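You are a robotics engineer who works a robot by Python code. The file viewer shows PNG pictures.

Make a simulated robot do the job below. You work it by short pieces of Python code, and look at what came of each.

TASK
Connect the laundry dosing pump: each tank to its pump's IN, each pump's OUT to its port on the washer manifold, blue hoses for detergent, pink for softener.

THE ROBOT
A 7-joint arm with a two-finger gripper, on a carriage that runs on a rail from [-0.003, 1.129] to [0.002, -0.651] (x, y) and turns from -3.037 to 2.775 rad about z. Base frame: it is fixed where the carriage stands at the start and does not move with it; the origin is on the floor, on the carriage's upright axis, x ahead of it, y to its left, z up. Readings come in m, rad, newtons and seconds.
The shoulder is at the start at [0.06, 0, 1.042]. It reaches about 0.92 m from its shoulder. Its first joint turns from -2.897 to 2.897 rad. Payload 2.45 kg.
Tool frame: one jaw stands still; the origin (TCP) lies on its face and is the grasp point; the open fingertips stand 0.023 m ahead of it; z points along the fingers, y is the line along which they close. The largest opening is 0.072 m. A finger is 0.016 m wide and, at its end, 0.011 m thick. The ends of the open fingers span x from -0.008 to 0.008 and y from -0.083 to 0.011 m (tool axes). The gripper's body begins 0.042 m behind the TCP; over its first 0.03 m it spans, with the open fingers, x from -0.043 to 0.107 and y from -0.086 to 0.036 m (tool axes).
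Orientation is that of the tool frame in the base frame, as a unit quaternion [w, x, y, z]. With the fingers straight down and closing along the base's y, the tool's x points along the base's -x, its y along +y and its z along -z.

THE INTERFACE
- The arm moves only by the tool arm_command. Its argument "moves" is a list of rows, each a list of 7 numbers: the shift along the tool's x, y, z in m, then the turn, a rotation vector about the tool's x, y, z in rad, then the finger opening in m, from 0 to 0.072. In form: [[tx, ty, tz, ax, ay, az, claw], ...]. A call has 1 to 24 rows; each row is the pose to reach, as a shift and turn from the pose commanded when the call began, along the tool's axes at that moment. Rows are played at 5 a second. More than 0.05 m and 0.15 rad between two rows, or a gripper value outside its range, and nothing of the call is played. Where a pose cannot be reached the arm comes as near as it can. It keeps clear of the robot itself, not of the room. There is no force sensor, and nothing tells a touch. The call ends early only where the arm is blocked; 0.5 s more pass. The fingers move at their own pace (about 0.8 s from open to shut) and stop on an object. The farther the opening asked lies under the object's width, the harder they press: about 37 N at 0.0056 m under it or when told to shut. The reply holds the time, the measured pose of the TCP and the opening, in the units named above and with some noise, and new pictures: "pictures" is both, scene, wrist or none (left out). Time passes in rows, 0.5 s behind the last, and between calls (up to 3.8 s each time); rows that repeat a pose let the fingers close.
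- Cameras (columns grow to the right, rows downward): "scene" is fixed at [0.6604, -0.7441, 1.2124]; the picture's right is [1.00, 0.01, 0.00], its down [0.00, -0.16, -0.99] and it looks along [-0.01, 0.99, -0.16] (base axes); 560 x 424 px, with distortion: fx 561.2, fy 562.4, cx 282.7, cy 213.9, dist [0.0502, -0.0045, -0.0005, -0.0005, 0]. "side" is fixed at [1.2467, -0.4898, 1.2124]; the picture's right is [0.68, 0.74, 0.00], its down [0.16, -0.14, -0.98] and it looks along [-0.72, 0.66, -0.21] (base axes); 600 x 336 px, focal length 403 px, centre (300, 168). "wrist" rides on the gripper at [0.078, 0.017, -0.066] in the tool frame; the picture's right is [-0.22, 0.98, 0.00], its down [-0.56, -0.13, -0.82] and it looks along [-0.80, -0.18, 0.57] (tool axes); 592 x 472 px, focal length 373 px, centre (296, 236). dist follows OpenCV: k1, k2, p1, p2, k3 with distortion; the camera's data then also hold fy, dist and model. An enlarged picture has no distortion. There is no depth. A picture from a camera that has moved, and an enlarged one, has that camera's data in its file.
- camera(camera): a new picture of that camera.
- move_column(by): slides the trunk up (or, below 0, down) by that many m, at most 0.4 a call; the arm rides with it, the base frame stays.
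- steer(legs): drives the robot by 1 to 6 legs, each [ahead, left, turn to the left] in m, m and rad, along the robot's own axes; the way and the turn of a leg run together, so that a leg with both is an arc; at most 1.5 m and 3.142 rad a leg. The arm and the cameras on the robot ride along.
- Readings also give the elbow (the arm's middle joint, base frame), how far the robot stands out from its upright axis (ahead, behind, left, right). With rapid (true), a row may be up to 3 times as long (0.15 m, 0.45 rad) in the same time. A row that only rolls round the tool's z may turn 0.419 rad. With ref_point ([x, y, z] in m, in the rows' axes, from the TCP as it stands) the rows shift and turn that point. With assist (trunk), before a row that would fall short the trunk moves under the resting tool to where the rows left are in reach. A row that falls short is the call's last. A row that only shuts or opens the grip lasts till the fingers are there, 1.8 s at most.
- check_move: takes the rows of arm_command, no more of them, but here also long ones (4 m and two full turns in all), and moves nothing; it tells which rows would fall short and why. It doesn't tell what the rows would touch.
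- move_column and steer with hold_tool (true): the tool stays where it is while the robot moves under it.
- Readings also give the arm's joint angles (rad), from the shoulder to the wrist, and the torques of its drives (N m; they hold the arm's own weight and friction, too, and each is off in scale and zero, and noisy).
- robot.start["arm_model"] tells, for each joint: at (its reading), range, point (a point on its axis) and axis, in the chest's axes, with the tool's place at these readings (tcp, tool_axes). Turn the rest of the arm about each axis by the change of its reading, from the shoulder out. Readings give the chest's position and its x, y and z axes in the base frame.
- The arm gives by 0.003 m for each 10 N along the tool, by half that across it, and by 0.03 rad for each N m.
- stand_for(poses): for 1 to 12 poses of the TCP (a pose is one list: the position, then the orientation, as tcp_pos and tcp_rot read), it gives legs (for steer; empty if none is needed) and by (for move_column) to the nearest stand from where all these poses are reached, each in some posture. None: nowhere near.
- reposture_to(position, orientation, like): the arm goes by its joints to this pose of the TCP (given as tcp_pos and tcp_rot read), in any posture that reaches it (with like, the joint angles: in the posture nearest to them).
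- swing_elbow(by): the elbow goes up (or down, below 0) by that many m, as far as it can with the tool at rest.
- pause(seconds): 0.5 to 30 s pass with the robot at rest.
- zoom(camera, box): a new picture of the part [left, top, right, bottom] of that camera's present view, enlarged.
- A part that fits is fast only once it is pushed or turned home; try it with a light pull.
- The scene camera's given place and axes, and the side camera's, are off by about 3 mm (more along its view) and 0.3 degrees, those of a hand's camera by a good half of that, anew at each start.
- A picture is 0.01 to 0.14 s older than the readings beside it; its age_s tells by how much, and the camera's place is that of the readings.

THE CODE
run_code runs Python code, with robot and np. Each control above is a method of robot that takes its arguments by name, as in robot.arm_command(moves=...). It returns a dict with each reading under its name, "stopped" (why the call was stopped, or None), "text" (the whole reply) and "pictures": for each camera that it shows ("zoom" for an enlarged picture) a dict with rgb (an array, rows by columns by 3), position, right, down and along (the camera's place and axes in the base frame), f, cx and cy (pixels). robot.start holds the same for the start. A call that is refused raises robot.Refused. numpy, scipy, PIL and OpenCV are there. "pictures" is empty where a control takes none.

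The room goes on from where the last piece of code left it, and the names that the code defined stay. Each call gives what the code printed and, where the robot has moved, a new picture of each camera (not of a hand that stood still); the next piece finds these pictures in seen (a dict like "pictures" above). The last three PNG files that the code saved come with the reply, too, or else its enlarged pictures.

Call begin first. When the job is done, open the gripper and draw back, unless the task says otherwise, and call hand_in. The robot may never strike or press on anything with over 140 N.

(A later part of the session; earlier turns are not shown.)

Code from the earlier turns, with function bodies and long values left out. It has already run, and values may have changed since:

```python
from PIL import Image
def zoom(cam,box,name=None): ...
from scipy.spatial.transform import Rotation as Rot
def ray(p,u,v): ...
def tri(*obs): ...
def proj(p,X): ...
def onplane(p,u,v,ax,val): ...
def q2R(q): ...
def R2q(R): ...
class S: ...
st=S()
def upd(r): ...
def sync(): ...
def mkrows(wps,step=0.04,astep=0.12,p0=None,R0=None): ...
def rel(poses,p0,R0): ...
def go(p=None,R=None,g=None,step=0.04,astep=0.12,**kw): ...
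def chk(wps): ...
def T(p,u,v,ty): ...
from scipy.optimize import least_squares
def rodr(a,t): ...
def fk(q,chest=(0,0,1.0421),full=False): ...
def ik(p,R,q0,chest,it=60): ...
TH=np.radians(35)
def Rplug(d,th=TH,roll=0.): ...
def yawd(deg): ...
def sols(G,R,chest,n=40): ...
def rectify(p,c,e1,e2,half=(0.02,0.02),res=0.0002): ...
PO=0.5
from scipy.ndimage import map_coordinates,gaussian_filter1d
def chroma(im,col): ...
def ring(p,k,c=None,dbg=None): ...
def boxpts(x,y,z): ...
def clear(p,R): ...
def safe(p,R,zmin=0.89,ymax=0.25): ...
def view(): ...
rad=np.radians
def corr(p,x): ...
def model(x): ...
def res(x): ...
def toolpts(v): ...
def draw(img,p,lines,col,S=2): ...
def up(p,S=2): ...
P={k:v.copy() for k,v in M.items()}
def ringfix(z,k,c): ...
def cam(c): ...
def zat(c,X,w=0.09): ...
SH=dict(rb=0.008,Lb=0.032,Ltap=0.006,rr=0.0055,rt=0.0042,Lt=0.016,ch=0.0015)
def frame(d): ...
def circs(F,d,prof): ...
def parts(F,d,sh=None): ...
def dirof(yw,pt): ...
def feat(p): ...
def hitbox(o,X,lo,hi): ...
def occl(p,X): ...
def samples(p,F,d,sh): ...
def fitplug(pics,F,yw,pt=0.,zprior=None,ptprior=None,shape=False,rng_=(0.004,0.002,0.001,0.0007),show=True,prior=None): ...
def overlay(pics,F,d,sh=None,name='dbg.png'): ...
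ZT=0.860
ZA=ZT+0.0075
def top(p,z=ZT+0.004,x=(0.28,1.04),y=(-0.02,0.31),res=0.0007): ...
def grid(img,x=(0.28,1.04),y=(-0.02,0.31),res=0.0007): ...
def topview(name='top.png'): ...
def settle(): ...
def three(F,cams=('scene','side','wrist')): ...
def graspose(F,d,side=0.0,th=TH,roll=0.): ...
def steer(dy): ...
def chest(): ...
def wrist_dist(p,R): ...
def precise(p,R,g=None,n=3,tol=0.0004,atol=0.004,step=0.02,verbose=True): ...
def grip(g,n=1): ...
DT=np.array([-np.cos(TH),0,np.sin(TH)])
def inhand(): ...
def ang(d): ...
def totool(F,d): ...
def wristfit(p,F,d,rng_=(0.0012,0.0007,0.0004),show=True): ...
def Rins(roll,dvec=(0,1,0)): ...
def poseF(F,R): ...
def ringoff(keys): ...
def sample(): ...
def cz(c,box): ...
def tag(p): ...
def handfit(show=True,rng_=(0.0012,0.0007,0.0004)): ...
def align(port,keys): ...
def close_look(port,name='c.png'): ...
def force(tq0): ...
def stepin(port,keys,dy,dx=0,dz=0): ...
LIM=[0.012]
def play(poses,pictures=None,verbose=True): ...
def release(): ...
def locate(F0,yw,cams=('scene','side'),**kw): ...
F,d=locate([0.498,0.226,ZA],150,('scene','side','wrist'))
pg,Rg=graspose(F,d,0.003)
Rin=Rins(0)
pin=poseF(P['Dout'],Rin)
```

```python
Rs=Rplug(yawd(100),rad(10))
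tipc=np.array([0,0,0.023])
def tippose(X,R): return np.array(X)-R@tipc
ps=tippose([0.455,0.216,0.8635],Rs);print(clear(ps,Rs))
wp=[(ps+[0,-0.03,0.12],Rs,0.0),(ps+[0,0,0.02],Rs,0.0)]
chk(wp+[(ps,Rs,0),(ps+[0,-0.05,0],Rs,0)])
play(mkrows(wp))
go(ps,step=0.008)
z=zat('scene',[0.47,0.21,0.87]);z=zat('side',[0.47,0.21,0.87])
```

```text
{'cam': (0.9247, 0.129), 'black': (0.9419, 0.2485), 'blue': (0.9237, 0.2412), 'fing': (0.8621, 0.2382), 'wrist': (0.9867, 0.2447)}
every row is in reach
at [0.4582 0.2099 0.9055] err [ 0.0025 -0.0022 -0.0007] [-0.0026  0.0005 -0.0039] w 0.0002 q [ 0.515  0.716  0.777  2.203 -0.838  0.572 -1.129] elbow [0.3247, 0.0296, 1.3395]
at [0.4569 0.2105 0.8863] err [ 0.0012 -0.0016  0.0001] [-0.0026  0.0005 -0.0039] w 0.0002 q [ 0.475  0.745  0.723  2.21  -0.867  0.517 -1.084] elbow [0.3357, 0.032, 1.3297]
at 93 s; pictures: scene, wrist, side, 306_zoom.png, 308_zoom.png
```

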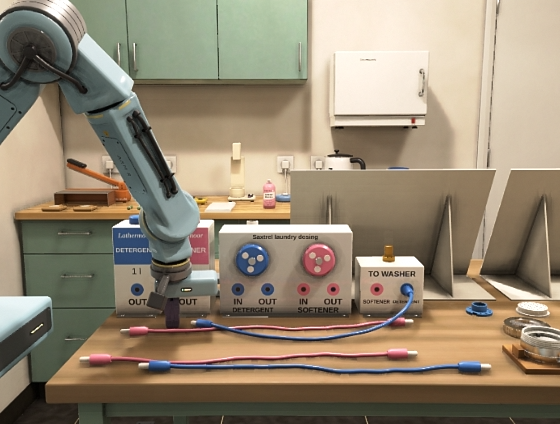

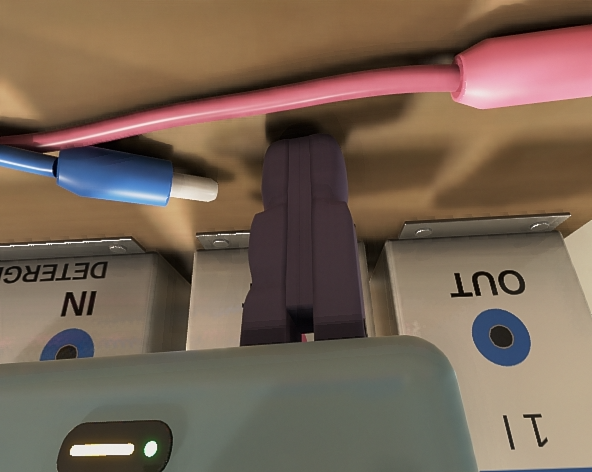

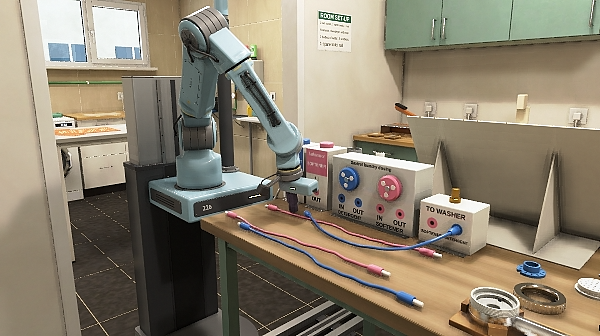

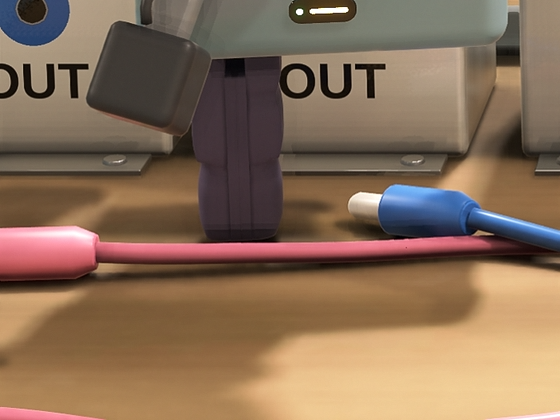

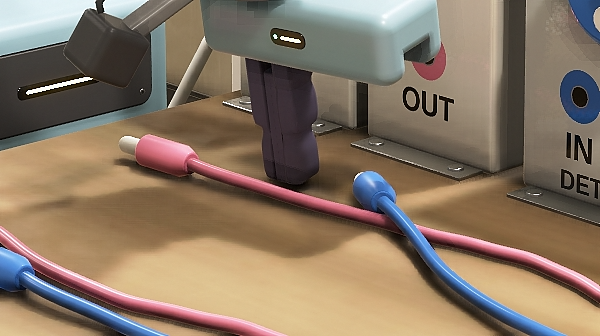

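```python
go(st.p+[0,-0.055,0],step=0.008)
go(st.p+[0,0.008,0],step=0.008)
go(st.p+[0,0,0.10],g=0.0)
go(pg+[0.01,-0.03,0.09],Rg,0.028)
F,d=locate(F,147,('scene','side','wrist'))
topview()
```

```text
at [0.4564 0.1544 0.8853] err [ 0.0007 -0.0027 -0.0009] [-0.0039 -0.001  -0.004 ] w 0.0002 q [ 0.635  0.761  0.759  2.21  -0.902  0.562 -1.204] elbow [0.3155, -0.0098, 1.3247]
at [0.4566 0.1654 0.8849] err [ 0.0009  0.0003 -0.0013] [-0.0026  0.0005 -0.0039] w 0.0002 q [ 0.611  0.759  0.756  2.211 -0.902  0.555 -1.182] elbow [0.3206, -0.0043, 1.3253]
at [0.4555 0.1648 0.9852] err [-0.0002 -0.0003 -0.001 ] [-0.0039 -0.001  -0.004 ] w 0.0002 q [ 0.801  0.595  1.012  2.164 -0.728  0.826 -1.428] elbow [0.2547, -0.0048, 1.3721]
at [0.5275 0.1651 0.9784] err [ 0.0017 -0.0027  0.001 ] [ 0.0034  0.0024 -0.0035] w 0.028 q [ 0.688  0.976  1.077  1.676 -0.915  1.559 -2.524] elbow [0.3507, -0.0463, 1.2611]
F [0.4971 0.23   0.8706] yaw 141.1 pitch 6.6 n [49, 27, 3] cost 1.37 {}
at 99 s; pictures: scene, wrist, side, dbg.png, top.png
```

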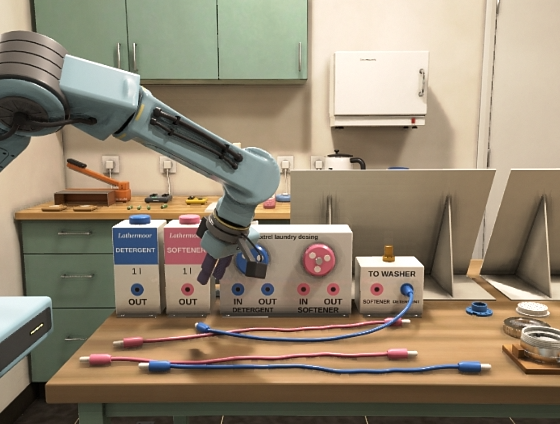

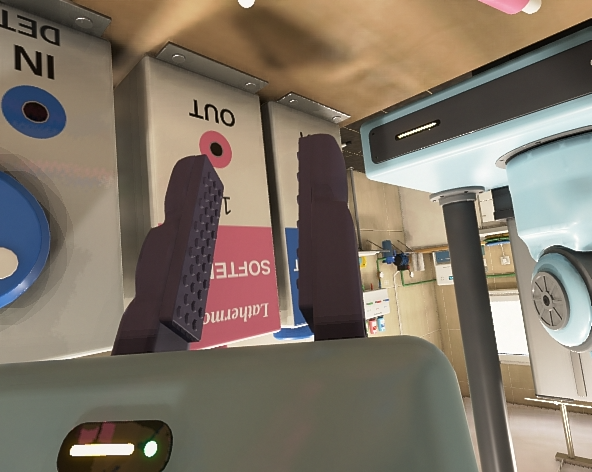

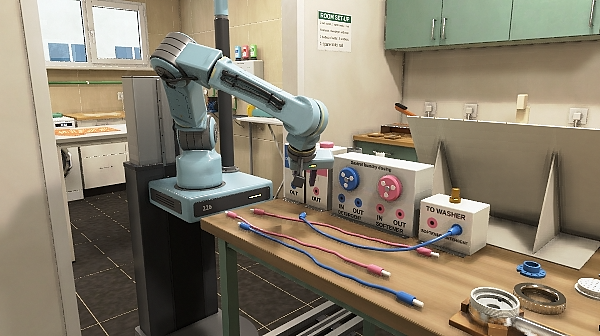

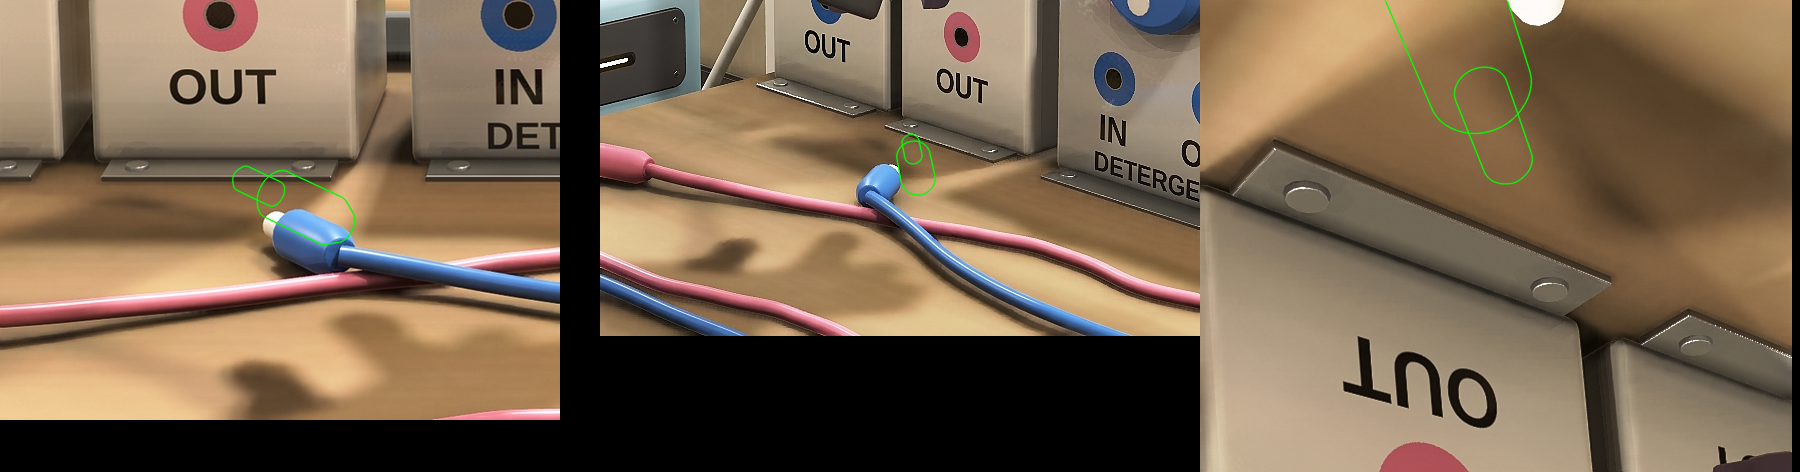

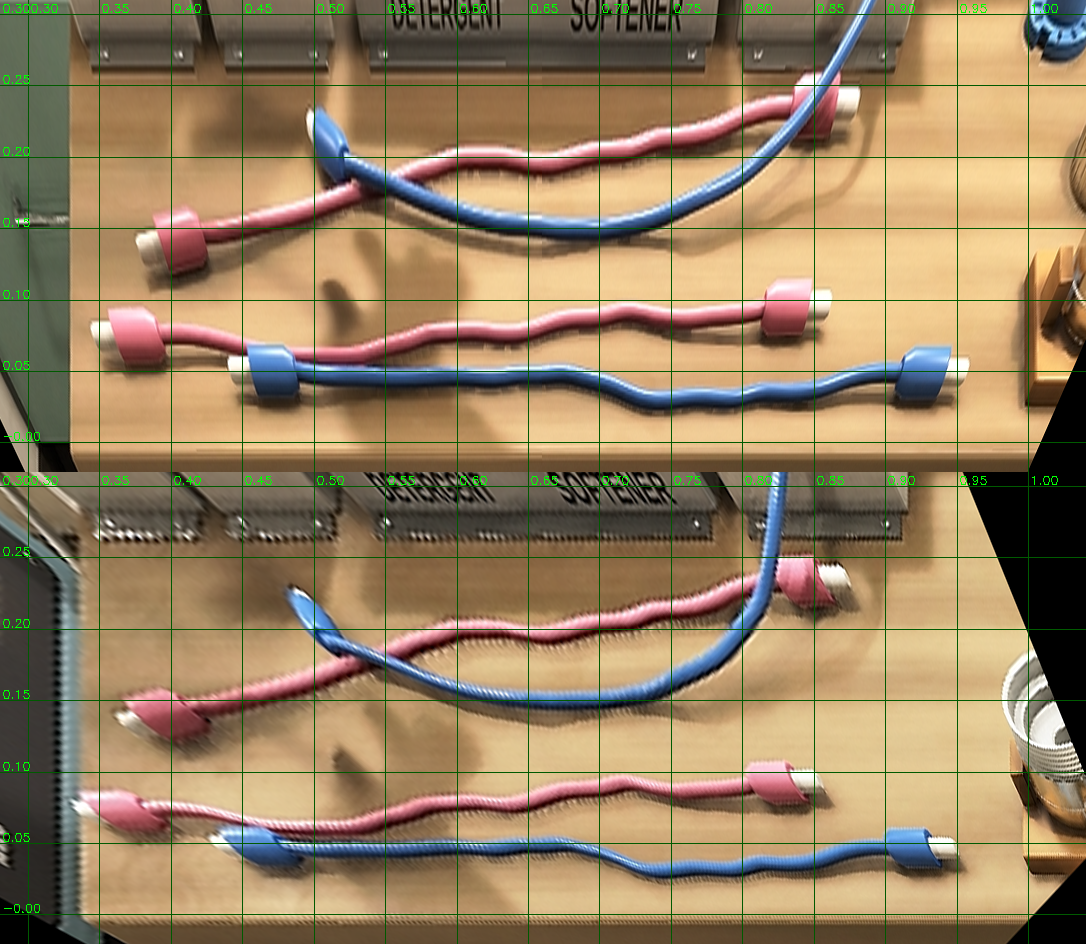

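```python
go(pg+[0.02,-0.08,0.07],Rplug(yawd(120),rad(20)))
F,d=locate([0.506,0.207,ZA],120,('scene','side','wrist'))
```

```text
at [0.5377 0.1167 0.9573] err [ 0.0019 -0.0011 -0.0001] [ 0.0008  0.0058 -0.0029] w 0.028 q [ 0.81   0.92   1.025  1.785 -0.85   1.204 -2.046] elbow [0.3116, -0.0726, 1.2858]
F [0.5069 0.2024 0.868 ] yaw 120.7 pitch -6.9 n [66, 58, 67] cost 1.34 {}
at 100 s; pictures: scene, wrist, side, dbg.png
```

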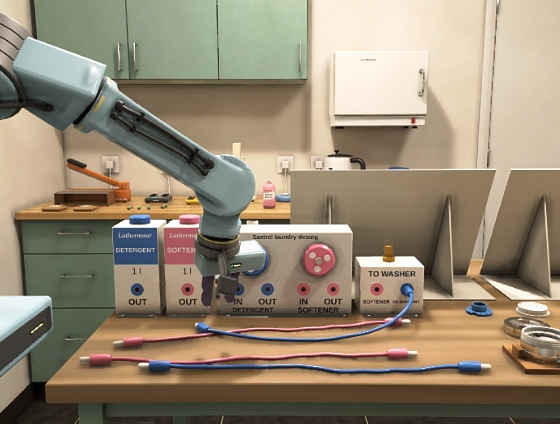

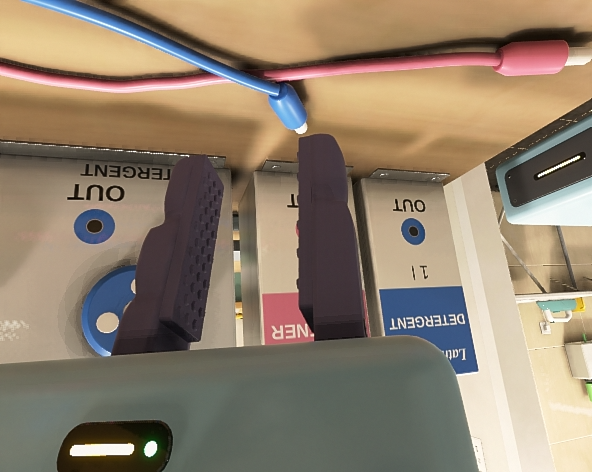

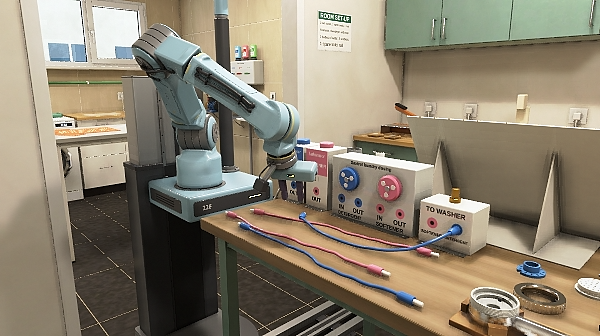

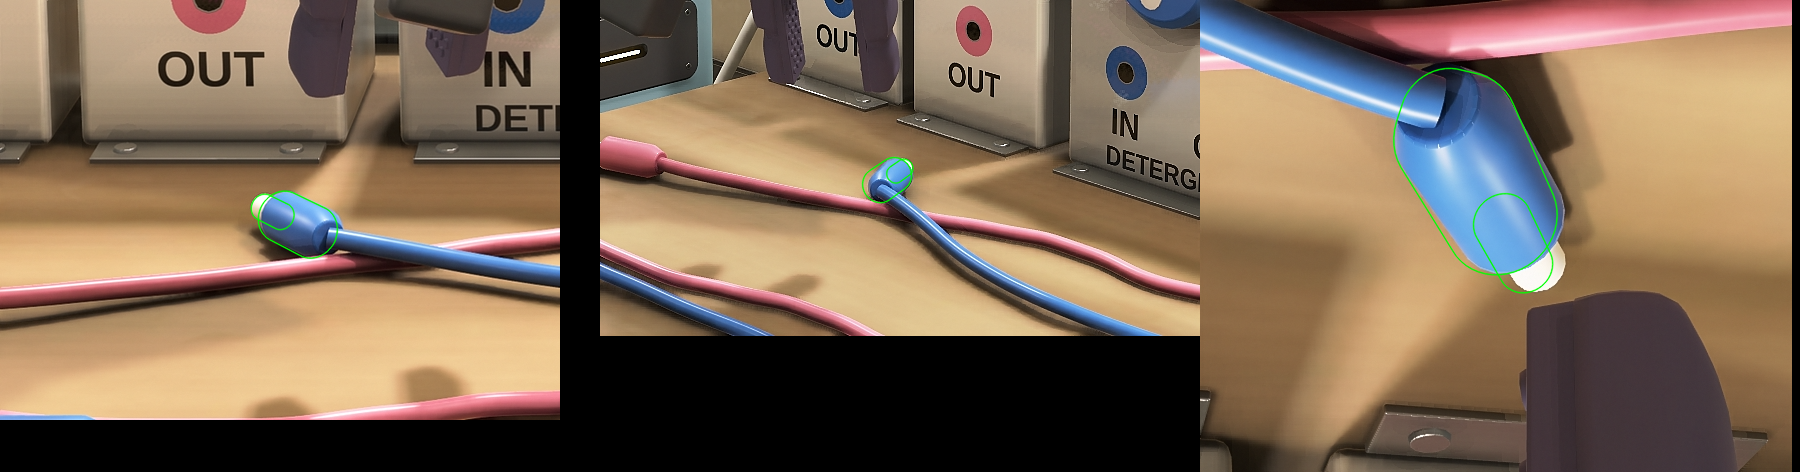

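```python
import io,contextlib
def locate(F0,yw,cams=('scene','side'),dy=(-8,0,8),pt=0,**kw):
    pics=[zat(c,F0,0.08 if c=='wrist' else 0.09) for c in cams];best=None
    for a in dy:
        b=io.StringIO()
        with contextlib.redirect_stdout(b):
            r=fitplug(pics,np.array(F0,float),rad(yw+a),rad(pt),rng_=(0.004,0.003,0.002,0.0015,0.001,0.0007),show=False,**kw)
        s=b.getvalue();c=float(s.split('cost')[1].split()[0]);print(s.strip())
        if best is None or c<best[0]: best=(c,r)
    overlay(pics,*best[1][:2]);return best[1][0],best[1][1]
F,d=locate(F+[-0.001,0,0],126,('scene','side','wrist'),pt=-4)
```

```text
F [0.5068 0.2025 0.868 ] yaw 120.8 pitch -6.6 n [66, 61, 70] cost 1.36 {}
F [0.5068 0.2025 0.868 ] yaw 120.8 pitch -6.7 n [66, 61, 67] cost 1.37 {}
F [0.5068 0.2025 0.868 ] yaw 120.8 pitch -6.6 n [66, 61, 68] cost 1.35 {}
at 100 s; pictures: dbg.png
```

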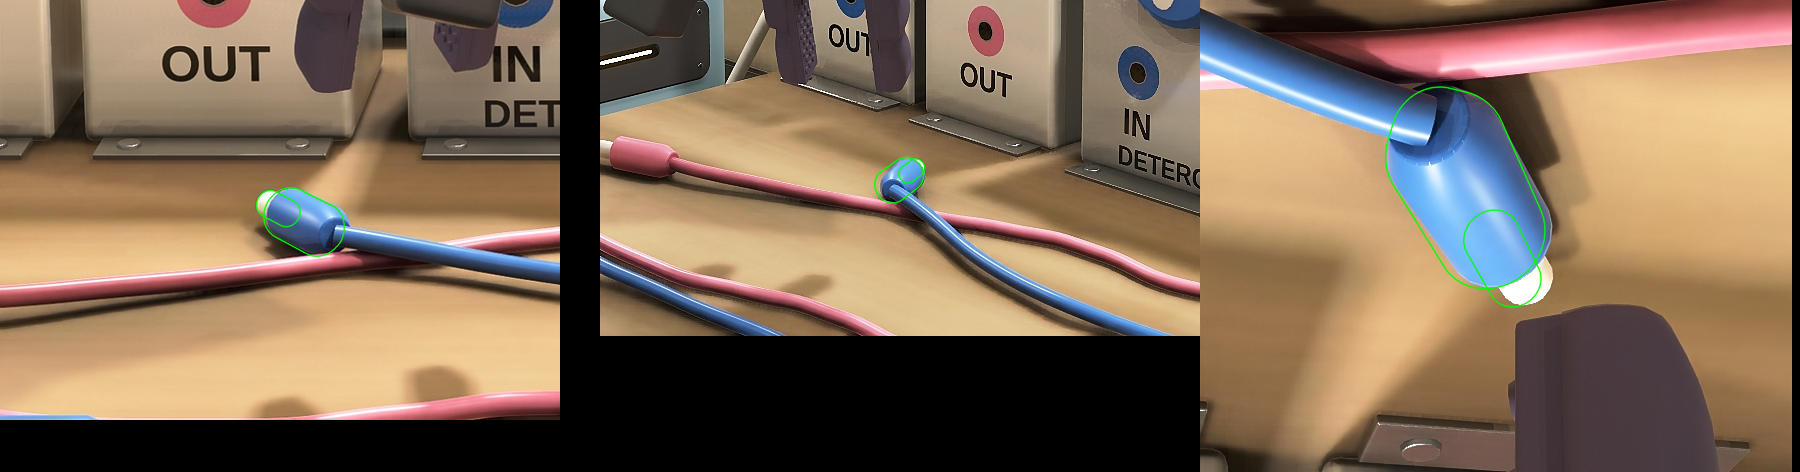

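```python
def iswrist(p): return p['rgb'].shape[1]==592
def shifted(p,s):
    q=dict(p);q['position']=p['position']-s
    if 'tool' in p: q['tool']=(p['tool'][0]-s,)+tuple(p['tool'][1:])
    return q
def fit2(pics,F,yw,pt=0.,rng_=(0.004,0.003,0.002,0.0015,0.001,0.0007),sig=0.001,prior=None,show=True,quiet=False,s0=(0,0,0)):
    x=np.r_[F,yw,pt,s0].astype(float)
    for p in pics: feat(p)
    for R_ in rng_:
        data=[]
        for p0 in pics:
            p=shifted(p0,x[5:]) if iswrist(p0) else p0
            sm,sc=samples(p,x[:3],dirof(x[3],x[4]),SH);ft=feat(p0);tt=np.arange(-R_*sc-2,R_*sc+2.1,0.5);rows=[]
            for j,i0,i1,t,q,n in sm:
                c=q[None]+tt[:,None]*n-PO
                pr=np.stack([map_coordinates(ft[...,k],[c[:,1],c[:,0]],order=1,mode='nearest') for k in range(4)],1)
                g=np.linalg.norm(gaussian_filter1d(pr,2,axis=0,order=1),axis=1)*np.exp(-0.5*(tt/(R_*sc*1.2))**2)
                i=np.argmax(g)
                if 0<i<len(tt)-1 and g[i]>0.004: rows.append((j,i0,i1,t,*(q+tt[i]*n),*n))
            if rows: data.append((p0,np.array(rows),sc))
        def rs(x):
            pr=np.vstack(parts(x[:3],dirof(x[3],x[4])));off=4*48;out=[]
            for p,rw,sc in data:
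                u=proj(p,pr+(x[5:] if iswrist(p) else 0));a=(rw[:,0]*off+rw[:,1]).astype(int);b=(rw[:,0]*off+rw[:,2]).astype(int)
                q=u[a]*(1-rw[:,3:4])+u[b]*rw[:,3:4]
                e=((q-rw[:,4:6])*rw[:,6:8]).sum(1)/sc/(R_/4)
                out+=list(np.sign(e)*np.sqrt(np.log1p(e*e)))
            out+=list(x[5:]/sig*1.5)
            if prior is not None: out+=list(prior(x))
            return np.array(out)
        from scipy.optimize import approx_fprime
        sc_=np.r_[[1e-3]*3,0.05,0.05,[1e-3]*3];xb=x.copy()
        f=least_squares(lambda y:rs(xb+(y-1)*sc_),np.ones(8),diff_step=1e-3,max_nfev=40);x=xb+(f.x-1)*sc_
    F,d=x[:3],dirof(x[3],x[4]);cost=2*f.cost/len(f.fun)
    if not quiet: print('F',F,'yaw %.1f pitch %.1f'%(np.degrees(x[3]),np.degrees(x[4])),'wrist shift',np.round(x[5:]*1000,1),'n',[len(a[1]) for a in data],'cost %.2f'%cost)
    if show: overlay([shifted(p,x[5:]) if iswrist(p) else p for p in pics],F,d)
    return F,d,x[5:],cost
def locate(F0,yw,cams=('scene','side','wrist'),pt=0,**kw):
    pics=[tag(zat(c,F0,0.08 if c=='wrist' else 0.09)) for c in cams]
    r=fit2(pics,np.array(F0,float),rad(yw),rad(pt),**kw);st.pics=pics;return r
F,d,s,_=locate(F,121,pt=-6)
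pg,Rg=graspose(F,d,0.003);print(clear(pg,Rg))
go(pg+[0,0,0.03],Rg,0.028,step=0.02)
F,d,s,_=locate(F,np.degrees(ang(d)[0]),pt=np.degrees(ang(d)[1]))
```

```text
F [0.5073 0.2028 0.8678] yaw 123.9 pitch -5.2 wrist shift [-1.8  0.  -0.4] n [70, 59, 75] cost 0.40
{'cam': (0.89, 0.0945), 'black': (0.9509, 0.1976), 'blue': (0.9125, 0.2232), 'fing': (0.8631, 0.2383), 'wrist': (0.9601, 0.1889)}
at [0.5132 0.1753 0.9159] err [ 0.0011 -0.0015 -0.0011] [-0.0006 -0.0027  0.0035] w 0.028 q [ 0.757  1.044  1.045  1.843 -0.792  1.136 -2.035] elbow [0.3445, -0.0764, 1.2382]
F [0.5073 0.2028 0.8677] yaw 123.9 pitch -5.3 wrist shift [-2.3 -0.  -1.3] n [70, 60, 74] cost 0.45
at 101 s; pictures: scene, wrist, side, dbg.png
```

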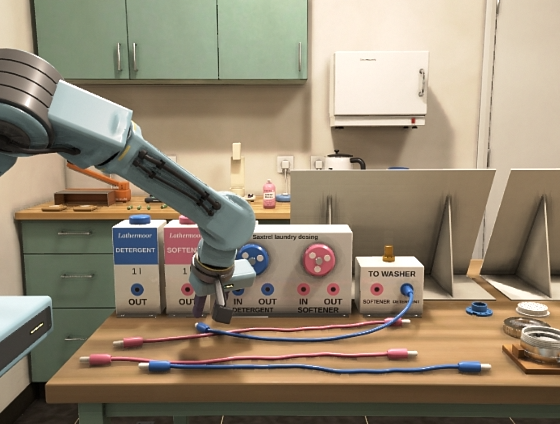

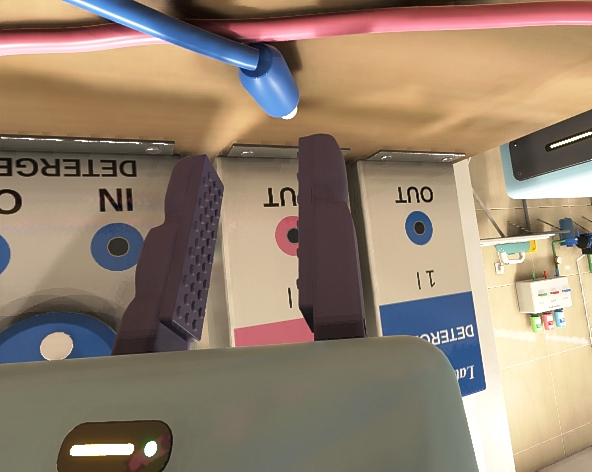

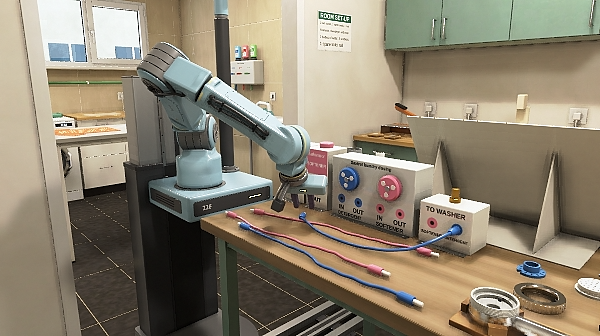

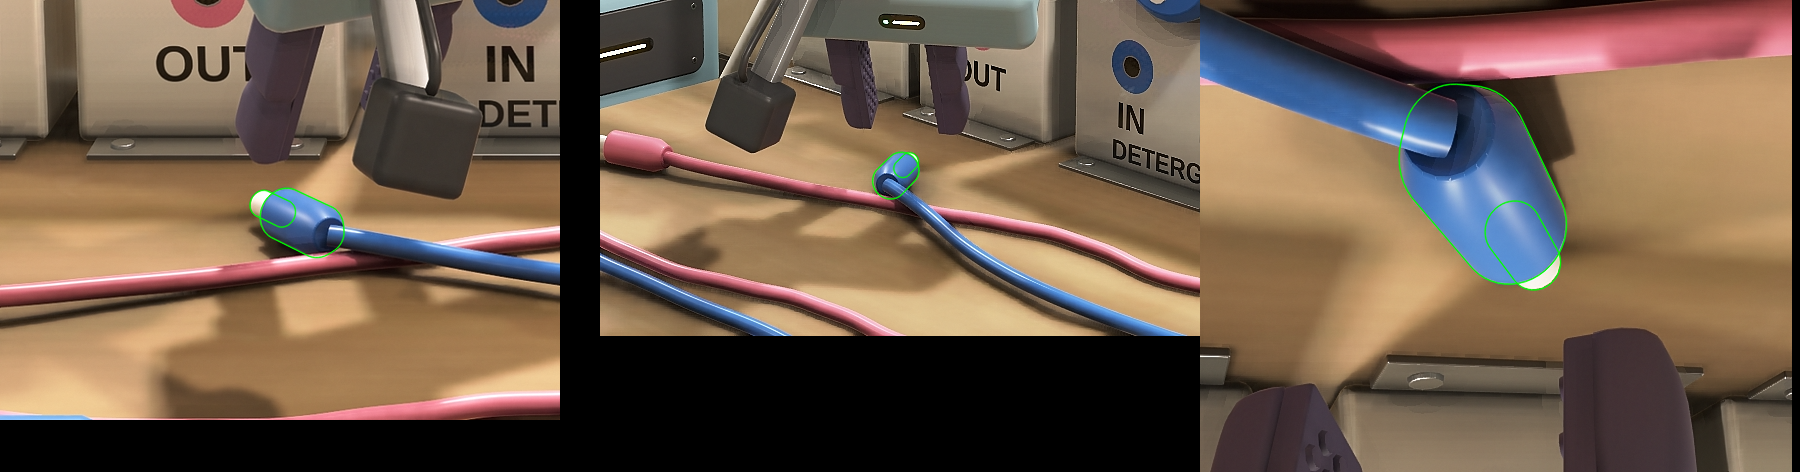

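```python
def descend(F,d,s,side=0.0025,floor=0.0008,th=TH,roll=0.,maxdeep=0.002):
    pt,Rt,_=st.pics[-1]['tool']
    pg,Rg=graspose(F+s,d,side,th,roll)
    low=(pg+np.array([[0.008,0,0.023],[0.008,0.011,0.023],[0.008,-0.035,0.023]])@Rg.T)[:,2].min()-s[2]
    dz=np.clip(ZT+floor-low,-maxdeep,0.01);pg=pg+[0,0,dz]
    dR=Rg@Rt.T;rv=Rot.from_matrix(dR).as_rotvec()
    Rc=st.R if np.linalg.norm(rv)<0.008 else dR@st.R
    tgt=st.p+(pg-pt)
    print('move',(tgt-st.p)*1000,'rot',rv,'dz',dz)
    go([tgt[0],tgt[1],tgt[2]+0.016],Rc,step=0.01,verbose=False);go(tgt,Rc,step=0.006)
    return Rg
Rg=descend(F,d,s)
pics=[tag(zat(c,F,0.08)) for c in ('scene','side','wrist')];overlay(pics,F,d)
```

```text
move [ -2.403    1.8132 -31.3335] rot [ 0.0006  0.0012 -0.0014] dz -0.002
at [0.5118 0.1763 0.8865] err [ 0.0021 -0.0023  0.0008] [ 0.0003 -0.001   0.0037] w 0.028 q [ 0.744  1.093  1.019  1.855 -0.826  1.08  -1.998] elbow [0.3511, -0.0775, 1.2186]
at 103 s; pictures: scene, wrist, side, dbg.png
```

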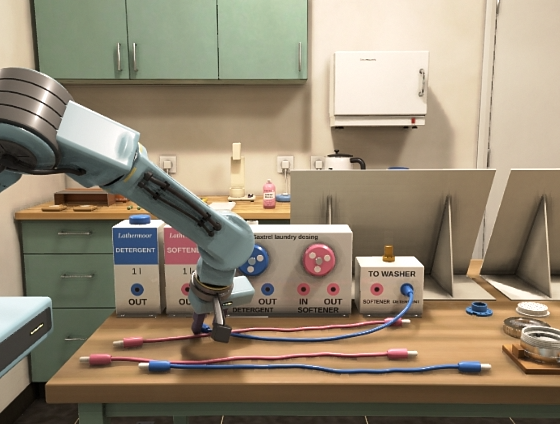

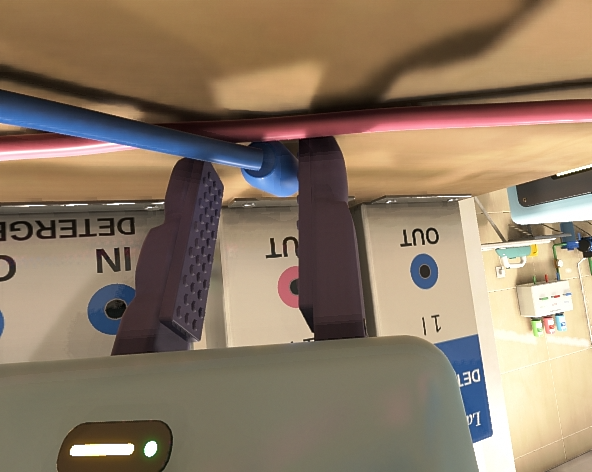

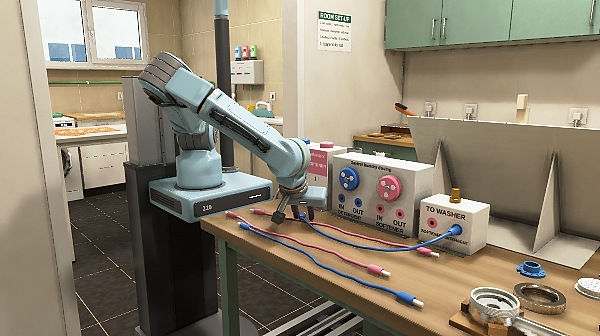

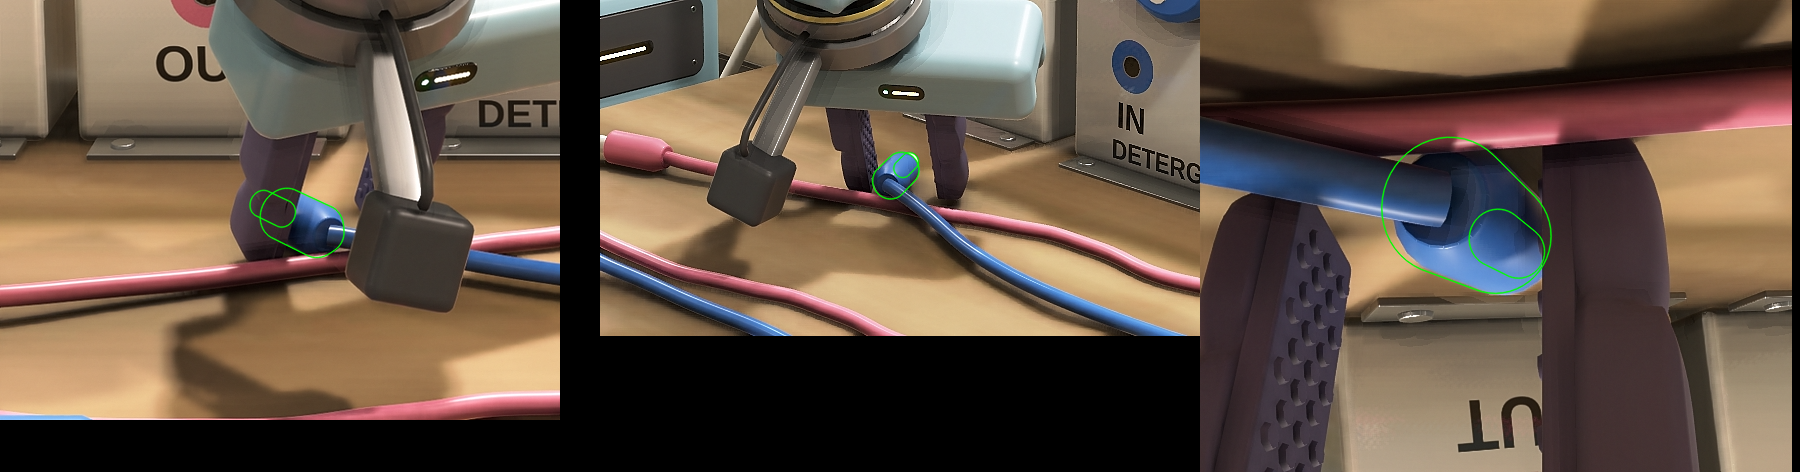

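```python
def closeon():
    go(st.p-st.R[:,1]*0.0015,verbose=False);grip(0.019);grip(0.0,2)
def measure_hand(show=True,cams=('scene','side'),rng_=(0.002,0.0015,0.001,0.0007,0.0005)):
    Fh,dh=inhand()
    pics=[tag(zat(c,Fh)) for c in cams]+[zat('wrist',Fh-0.02*dh,0.035)]
    pt,Rt,_=pics[-1]['tool'];s0=pt-st.pm
    def pr(x): return [(Rt[:,1]@dirof(x[3],x[4]))/0.006]
    F,d,s,c=fit2(pics,Fh,*ang(dh),rng_=rng_,s0=s0,prior=pr,show=show)
    Ft=Rt.T@(F+s-pt);dt=Rt.T@d
    print('  tool F',Ft*1000,'tip',(Ft+0.016*dt)*1000,'tilt %.1f lat %.1f'%(np.degrees(np.arctan2(dt[2],-dt[0])),np.degrees(np.arcsin(dt[1]))))
    return Ft,dt
closeon()
H=dict(F=np.array([-0.0105,-0.0073,0.0272]),d=DT.copy())
go(st.p+[0,0,0.05],step=0.015)
Rv=Rplug(yawd(155));pv=poseF([0.52,0.17,0.925],Rv);print(clear(pv,Rv));chk([(pv,Rv,0)])
go(pv,Rv,step=0.02,astep=0.1)
Ft,dt=measure_hand()
```

```text
width 0.0187 tcp [0.5125 0.1791 0.887 ]
width 0.0136 tcp [0.5125 0.1791 0.887 ]
at [0.5128 0.1797 0.9383] err [0.0019 0.0003 0.0026] [-0.0006 -0.0027  0.0035] w 0.0136 q [ 0.77   1.011  1.084  1.843 -0.78   1.176 -2.037] elbow [0.3365, -0.0737, 1.2508]
{'cam': (0.9347, 0.1104), 'black': (1.0061, 0.1725), 'blue': (0.963, 0.2285), 'fing': (0.9178, 0.2367), 'wrist': (1.0056, 0.1829)}
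every row is in reach
at [0.5413 0.1513 0.9418] err [ 0.0025 -0.0019  0.0005] [-0.0016  0.0012  0.0014] w 0.0136 q [ 0.632  1.087  1.018  1.548 -1.009  1.737 -2.765] elbow [0.3745, -0.0413, 1.2197]
F [0.5228 0.1679 0.9268] yaw 154.9 pitch -0.2 wrist shift [-0.2 -0.6 -2.2] n [36, 11, 22] cost 0.46
  tool F [-10.452   -7.4925  27.3141] tip [-23.5397  -7.5194  36.5181] tilt 35.1 lat -0.1
at 108 s; pictures: scene, wrist, side, dbg.png
```

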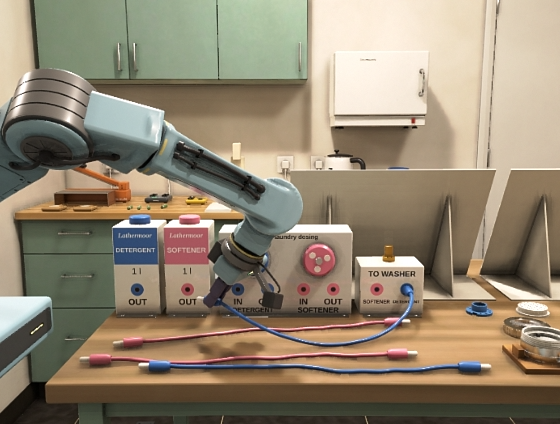

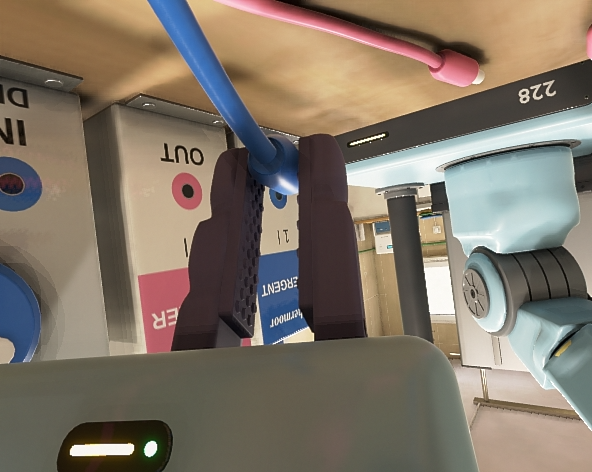

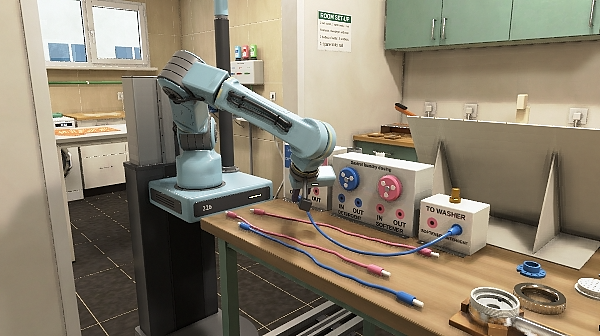

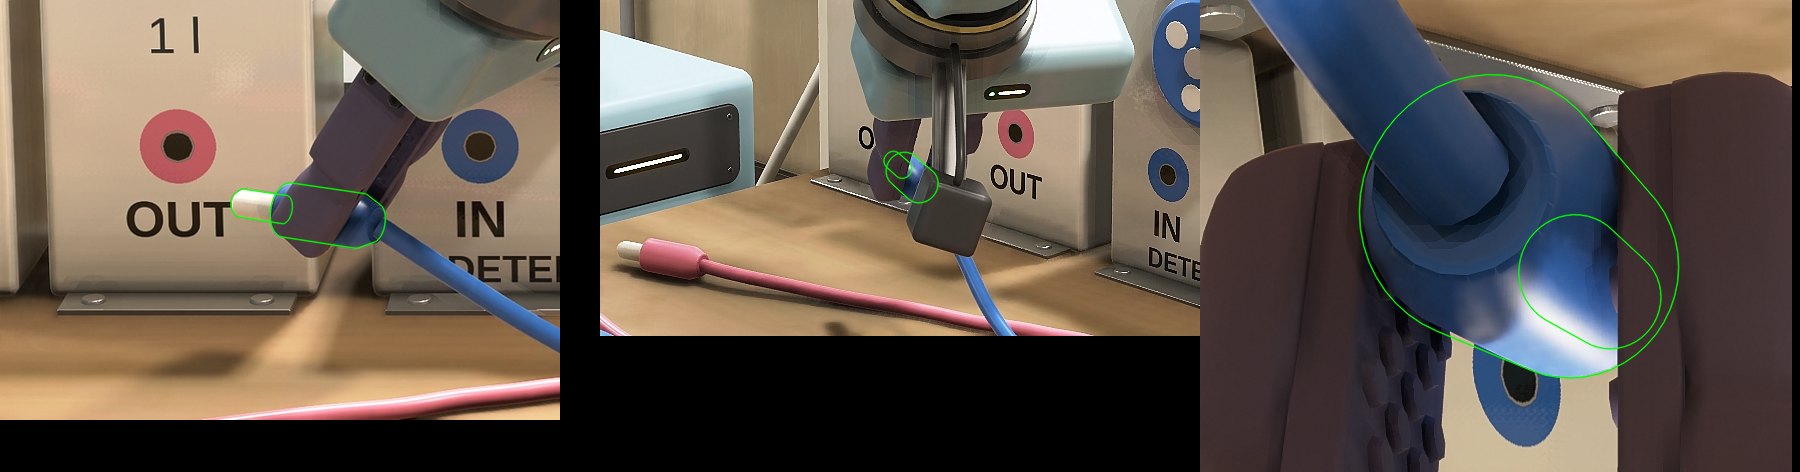

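```python
H['F'],H['d']=Ft,dt
Rin=Rins(rad(-10))
wp=[(poseF([0.57,0.20,0.925],Rins(0,yawd(120))),Rins(0,yawd(120)),0),(poseF(P['Dout']+[0,-0.055,0.005],Rin),Rin,0),(poseF(P['Dout']+[0,-0.032,0],Rin),Rin,0)]
print(clear(poseF(P['Dout'],Rin),Rin))
chk(wp+[(poseF(P['Dout']+[0,0.012,0],Rin),Rin,0)])
play(mkrows(wp,0.02,0.1))
Ft2,_=handfit()
e=align('Dout',['Din','Sin','tS'])
```

```text
{'cam': (0.9208, 0.16), 'black': (0.9882, 0.2681), 'blue': (0.9339, 0.2549), 'fing': (0.89, 0.2809), 'wrist': (0.9828, 0.2346)}
every row is in reach
at [0.6191 0.2267 0.9283] err [ 0.0012 -0.0024  0.0008] [ 0.0011 -0.004  -0.0041] w 0.0136 q [ 0.576  1.108  0.972  1.517 -0.557  1.093 -1.574] elbow [0.3887, -0.0289, 1.2103]
F [0.6238 0.2515 0.9103] yaw 89.6 pitch -0.2 n [23] cost 0.4 {}
  in-hand F [-10.4543  -7.4582  27.3243] change [-0.0023  0.0343  0.0102]
Din tip-port mm [  2.23 -17.66   1.18] dir [ 0.007   1.     -0.0031] r 12.02 rms 0.23
Sin no ring 3.8885079409568992
tS no ring None
at 112 s; pictures: scene, wrist, side, dbg.png
```

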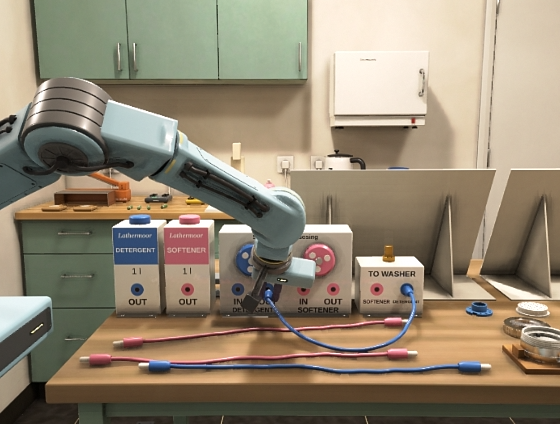

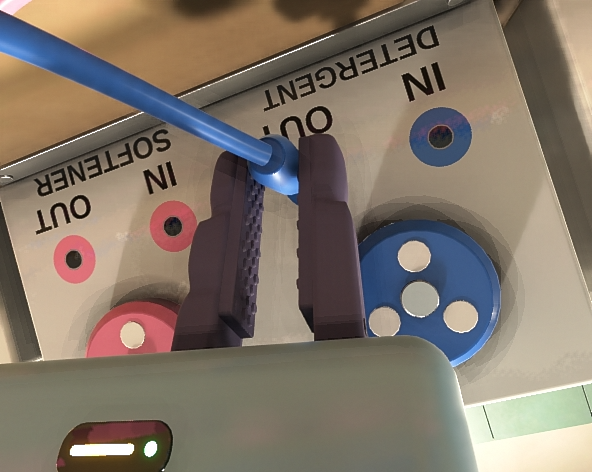

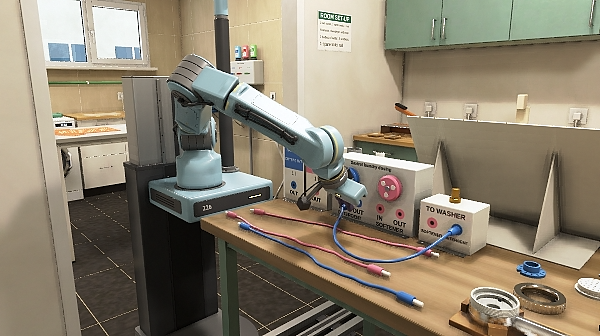

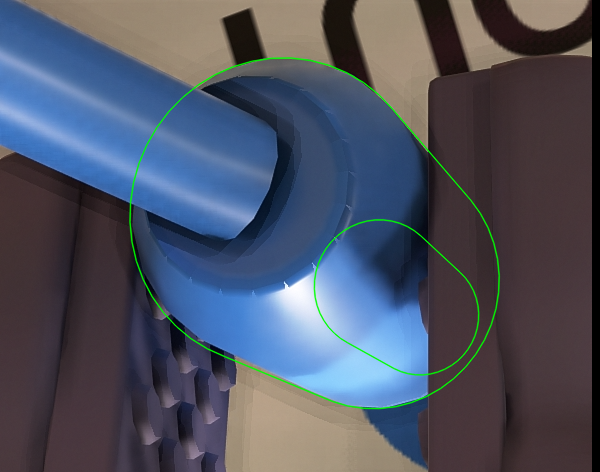

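```python
def approach(port,keys,gap=0.002,n=3):
    bias=st.R[:,1]*0.0005;bias[1]=0
    for i in range(n):
        e=align(port,keys);dv=bias+[0,-gap,0]-e[:3]
        if i>0 and np.hypot(dv[0],dv[2])<0.00035 and abs(dv[1])<0.001: break
        if i>0: dv=dv*0.75
        if i==0: dv[1]-=0.002
        go(st.p+dv,step=0.005,verbose=False)
    else: e=align(port,keys)
    return e
e=approach('Dout',['Din']);close_look('Dout')
tq0=np.array(st.r['joint torques']);print(st.pm-st.p)
```

```text
Din tip-port mm [  2.23 -17.66   1.18] dir [ 0.007   1.     -0.0031] r 12.02 rms 0.23
Din tip-port mm [-0.4  -3.82 -0.35] dir [ 0.0043  1.     -0.0033] r 11.93 rms 0.24
Din tip-port mm [-0.68 -2.5  -0.44] dir [ 0.0044  1.     -0.0018] r 11.97 rms 0.26
Din tip-port mm [-0.77 -1.52  0.55] dir [ 0.0045  1.     -0.0023] r 11.93 rms 0.24
[ 0.0008 -0.0023  0.0005]
at 114 s; pictures: scene, wrist, side, c.png
```

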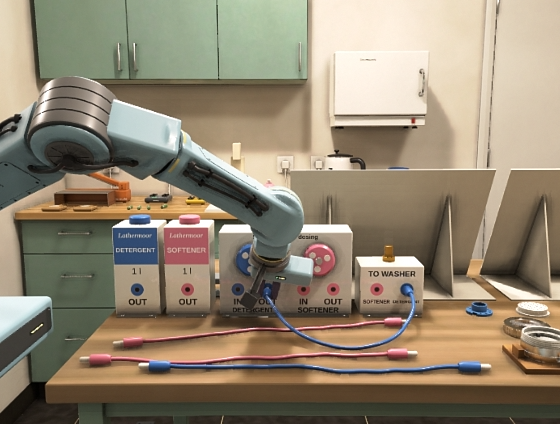

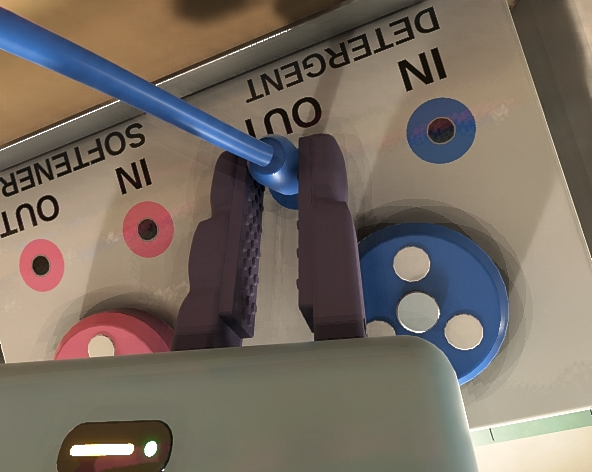

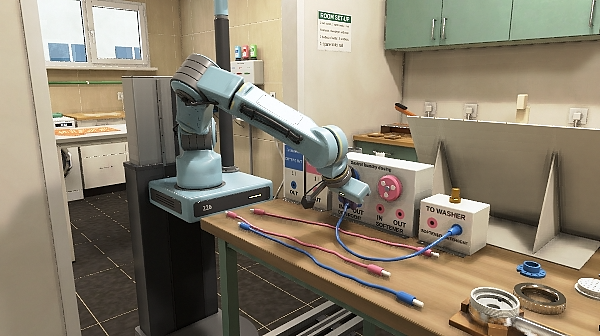

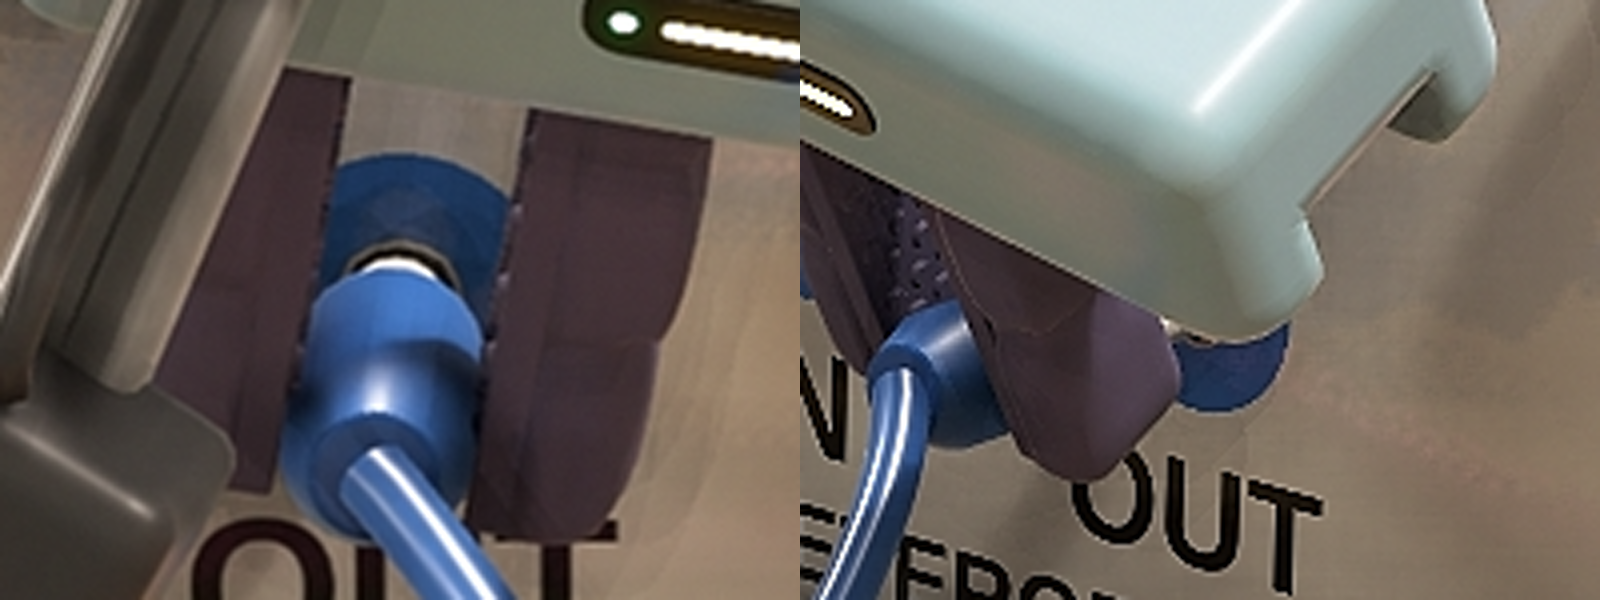

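```python
def pushin(port,keys,e0,dx=0,dz=0,fmax=26,step=0.003):
    LIM[0]=0.025
    st.y0=st.p[1]-e0[1]      # command y at which the tip is level with the face, unloaded
    prev=e0[1];hist=[]
    for i in range(14):
        e=stepin(port,keys,step,dx if i==0 else 0,dz if i==0 else 0);fy=force(tq0)[0][1]
        lag=st.p[1]-st.y0-e[1];hist.append((e[1],fy,lag))
        if e[1]<0.006 and lag>0.005: print('JAM at mouth');break
        if e[1]>0.0148 and abs(e[1]-prev)<0.0005 and fy>14: print('SEATED');break
        if fy>fmax or lag>0.016: print('force limit');break
        prev=e[1]
    print(np.array(hist)*[1000,1,1000]);st.depth=e[1];return e
e=pushin('Dout',['Din'],e,dz=-0.0002)
close_look('Dout');z=zat('side',P['Dout']+[-0.02,-0.02,0.06],0.12)
Image.fromarray(z['rgb']).save('z.png')
```

```text
dy 0.003 read-cmd [ 0.4 -1.3  0.5] F [ 0.8  0.7 -0.3] dtq [-0.39  0.35 -0.15 -0.32  0.08 -0.11 -0.05] w 0.0136
Din tip-port mm [-0.78  1.14  0.44] dir [ 0.003   1.     -0.0012] r 11.88 rms 0.24
dy 0.003 read-cmd [ 0.1 -2.4  0.3] F [ 0.3  1.7 -0.1] dtq [-1.14 -0.63 -0.07  0.14  0.31 -0.05  0.02] w 0.0136
Din tip-port mm [-0.64  3.03  0.03] dir [ 0.0047  1.     -0.0036] r 11.93 rms 0.23
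dy 0.003 read-cmd [ 0.6 -2.4  0.2] F [ 0.6  4.8 -1.1] dtq [-2.4   1.02  1.15  0.71  0.57 -0.19  0.09] w 0.0136
Din tip-port mm [-0.59  4.96 -0.12] dir [ 0.0057  1.     -0.0056] r 11.93 rms 0.23
dy 0.003 read-cmd [-0.1 -3.4  0.8] F [ 0.9  3.7 -0.4] dtq [-1.89  0.6   0.75  0.25  0.54 -0.19  0.  ] w 0.0136
Din tip-port mm [-0.59  8.17 -0.01] dir [ 0.0045  1.     -0.0059] r 11.93 rms 0.24
dy 0.003 read-cmd [ 2.3 -4.2  0.4] F [ 3.4  7.1 -0.5] dtq [-3.84  0.48  1.76 -0.49  0.81 -0.57 -0.04] w 0.0134
Din tip-port mm [-0.56 10.04 -0.01] dir [ 0.0016  1.     -0.0051] r 11.9 rms 0.2
dy 0.003 read-cmd [ 1.9 -5.4  0.8] F [ 4.1  9.5 -0. ] dtq [-4.86  0.76  3.09 -0.39  1.13 -0.72  0.08] w 0.0134
Din tip-port mm [-0.53 11.05  0.02] dir [ 0.0026  0.9999 -0.0097] r 11.9 rms 0.2
dy 0.003 read-cmd [ 1.9 -5.6  0.4] F [4.5 9.2 0.3] dtq [-4.43  1.18  3.41 -0.69  1.04 -0.81 -0.02] w 0.0134
Din no ring None
Traceback (most recent call last):
  File "code46", line 14, in <module>
    e=pushin('Dout',['Din'],e,dz=-0.0002)
  File "code46", line 8, in pushin
    lag=st.p[1]-st.y0-e[1];hist.append((e[1],fy,lag))
                      ~^^^
TypeError: 'NoneType' object is not subscriptable
at 118 s; pictures: scene, wrist, side, 415_zoom.png, 418_zoom.png, 421_zoom.png
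```

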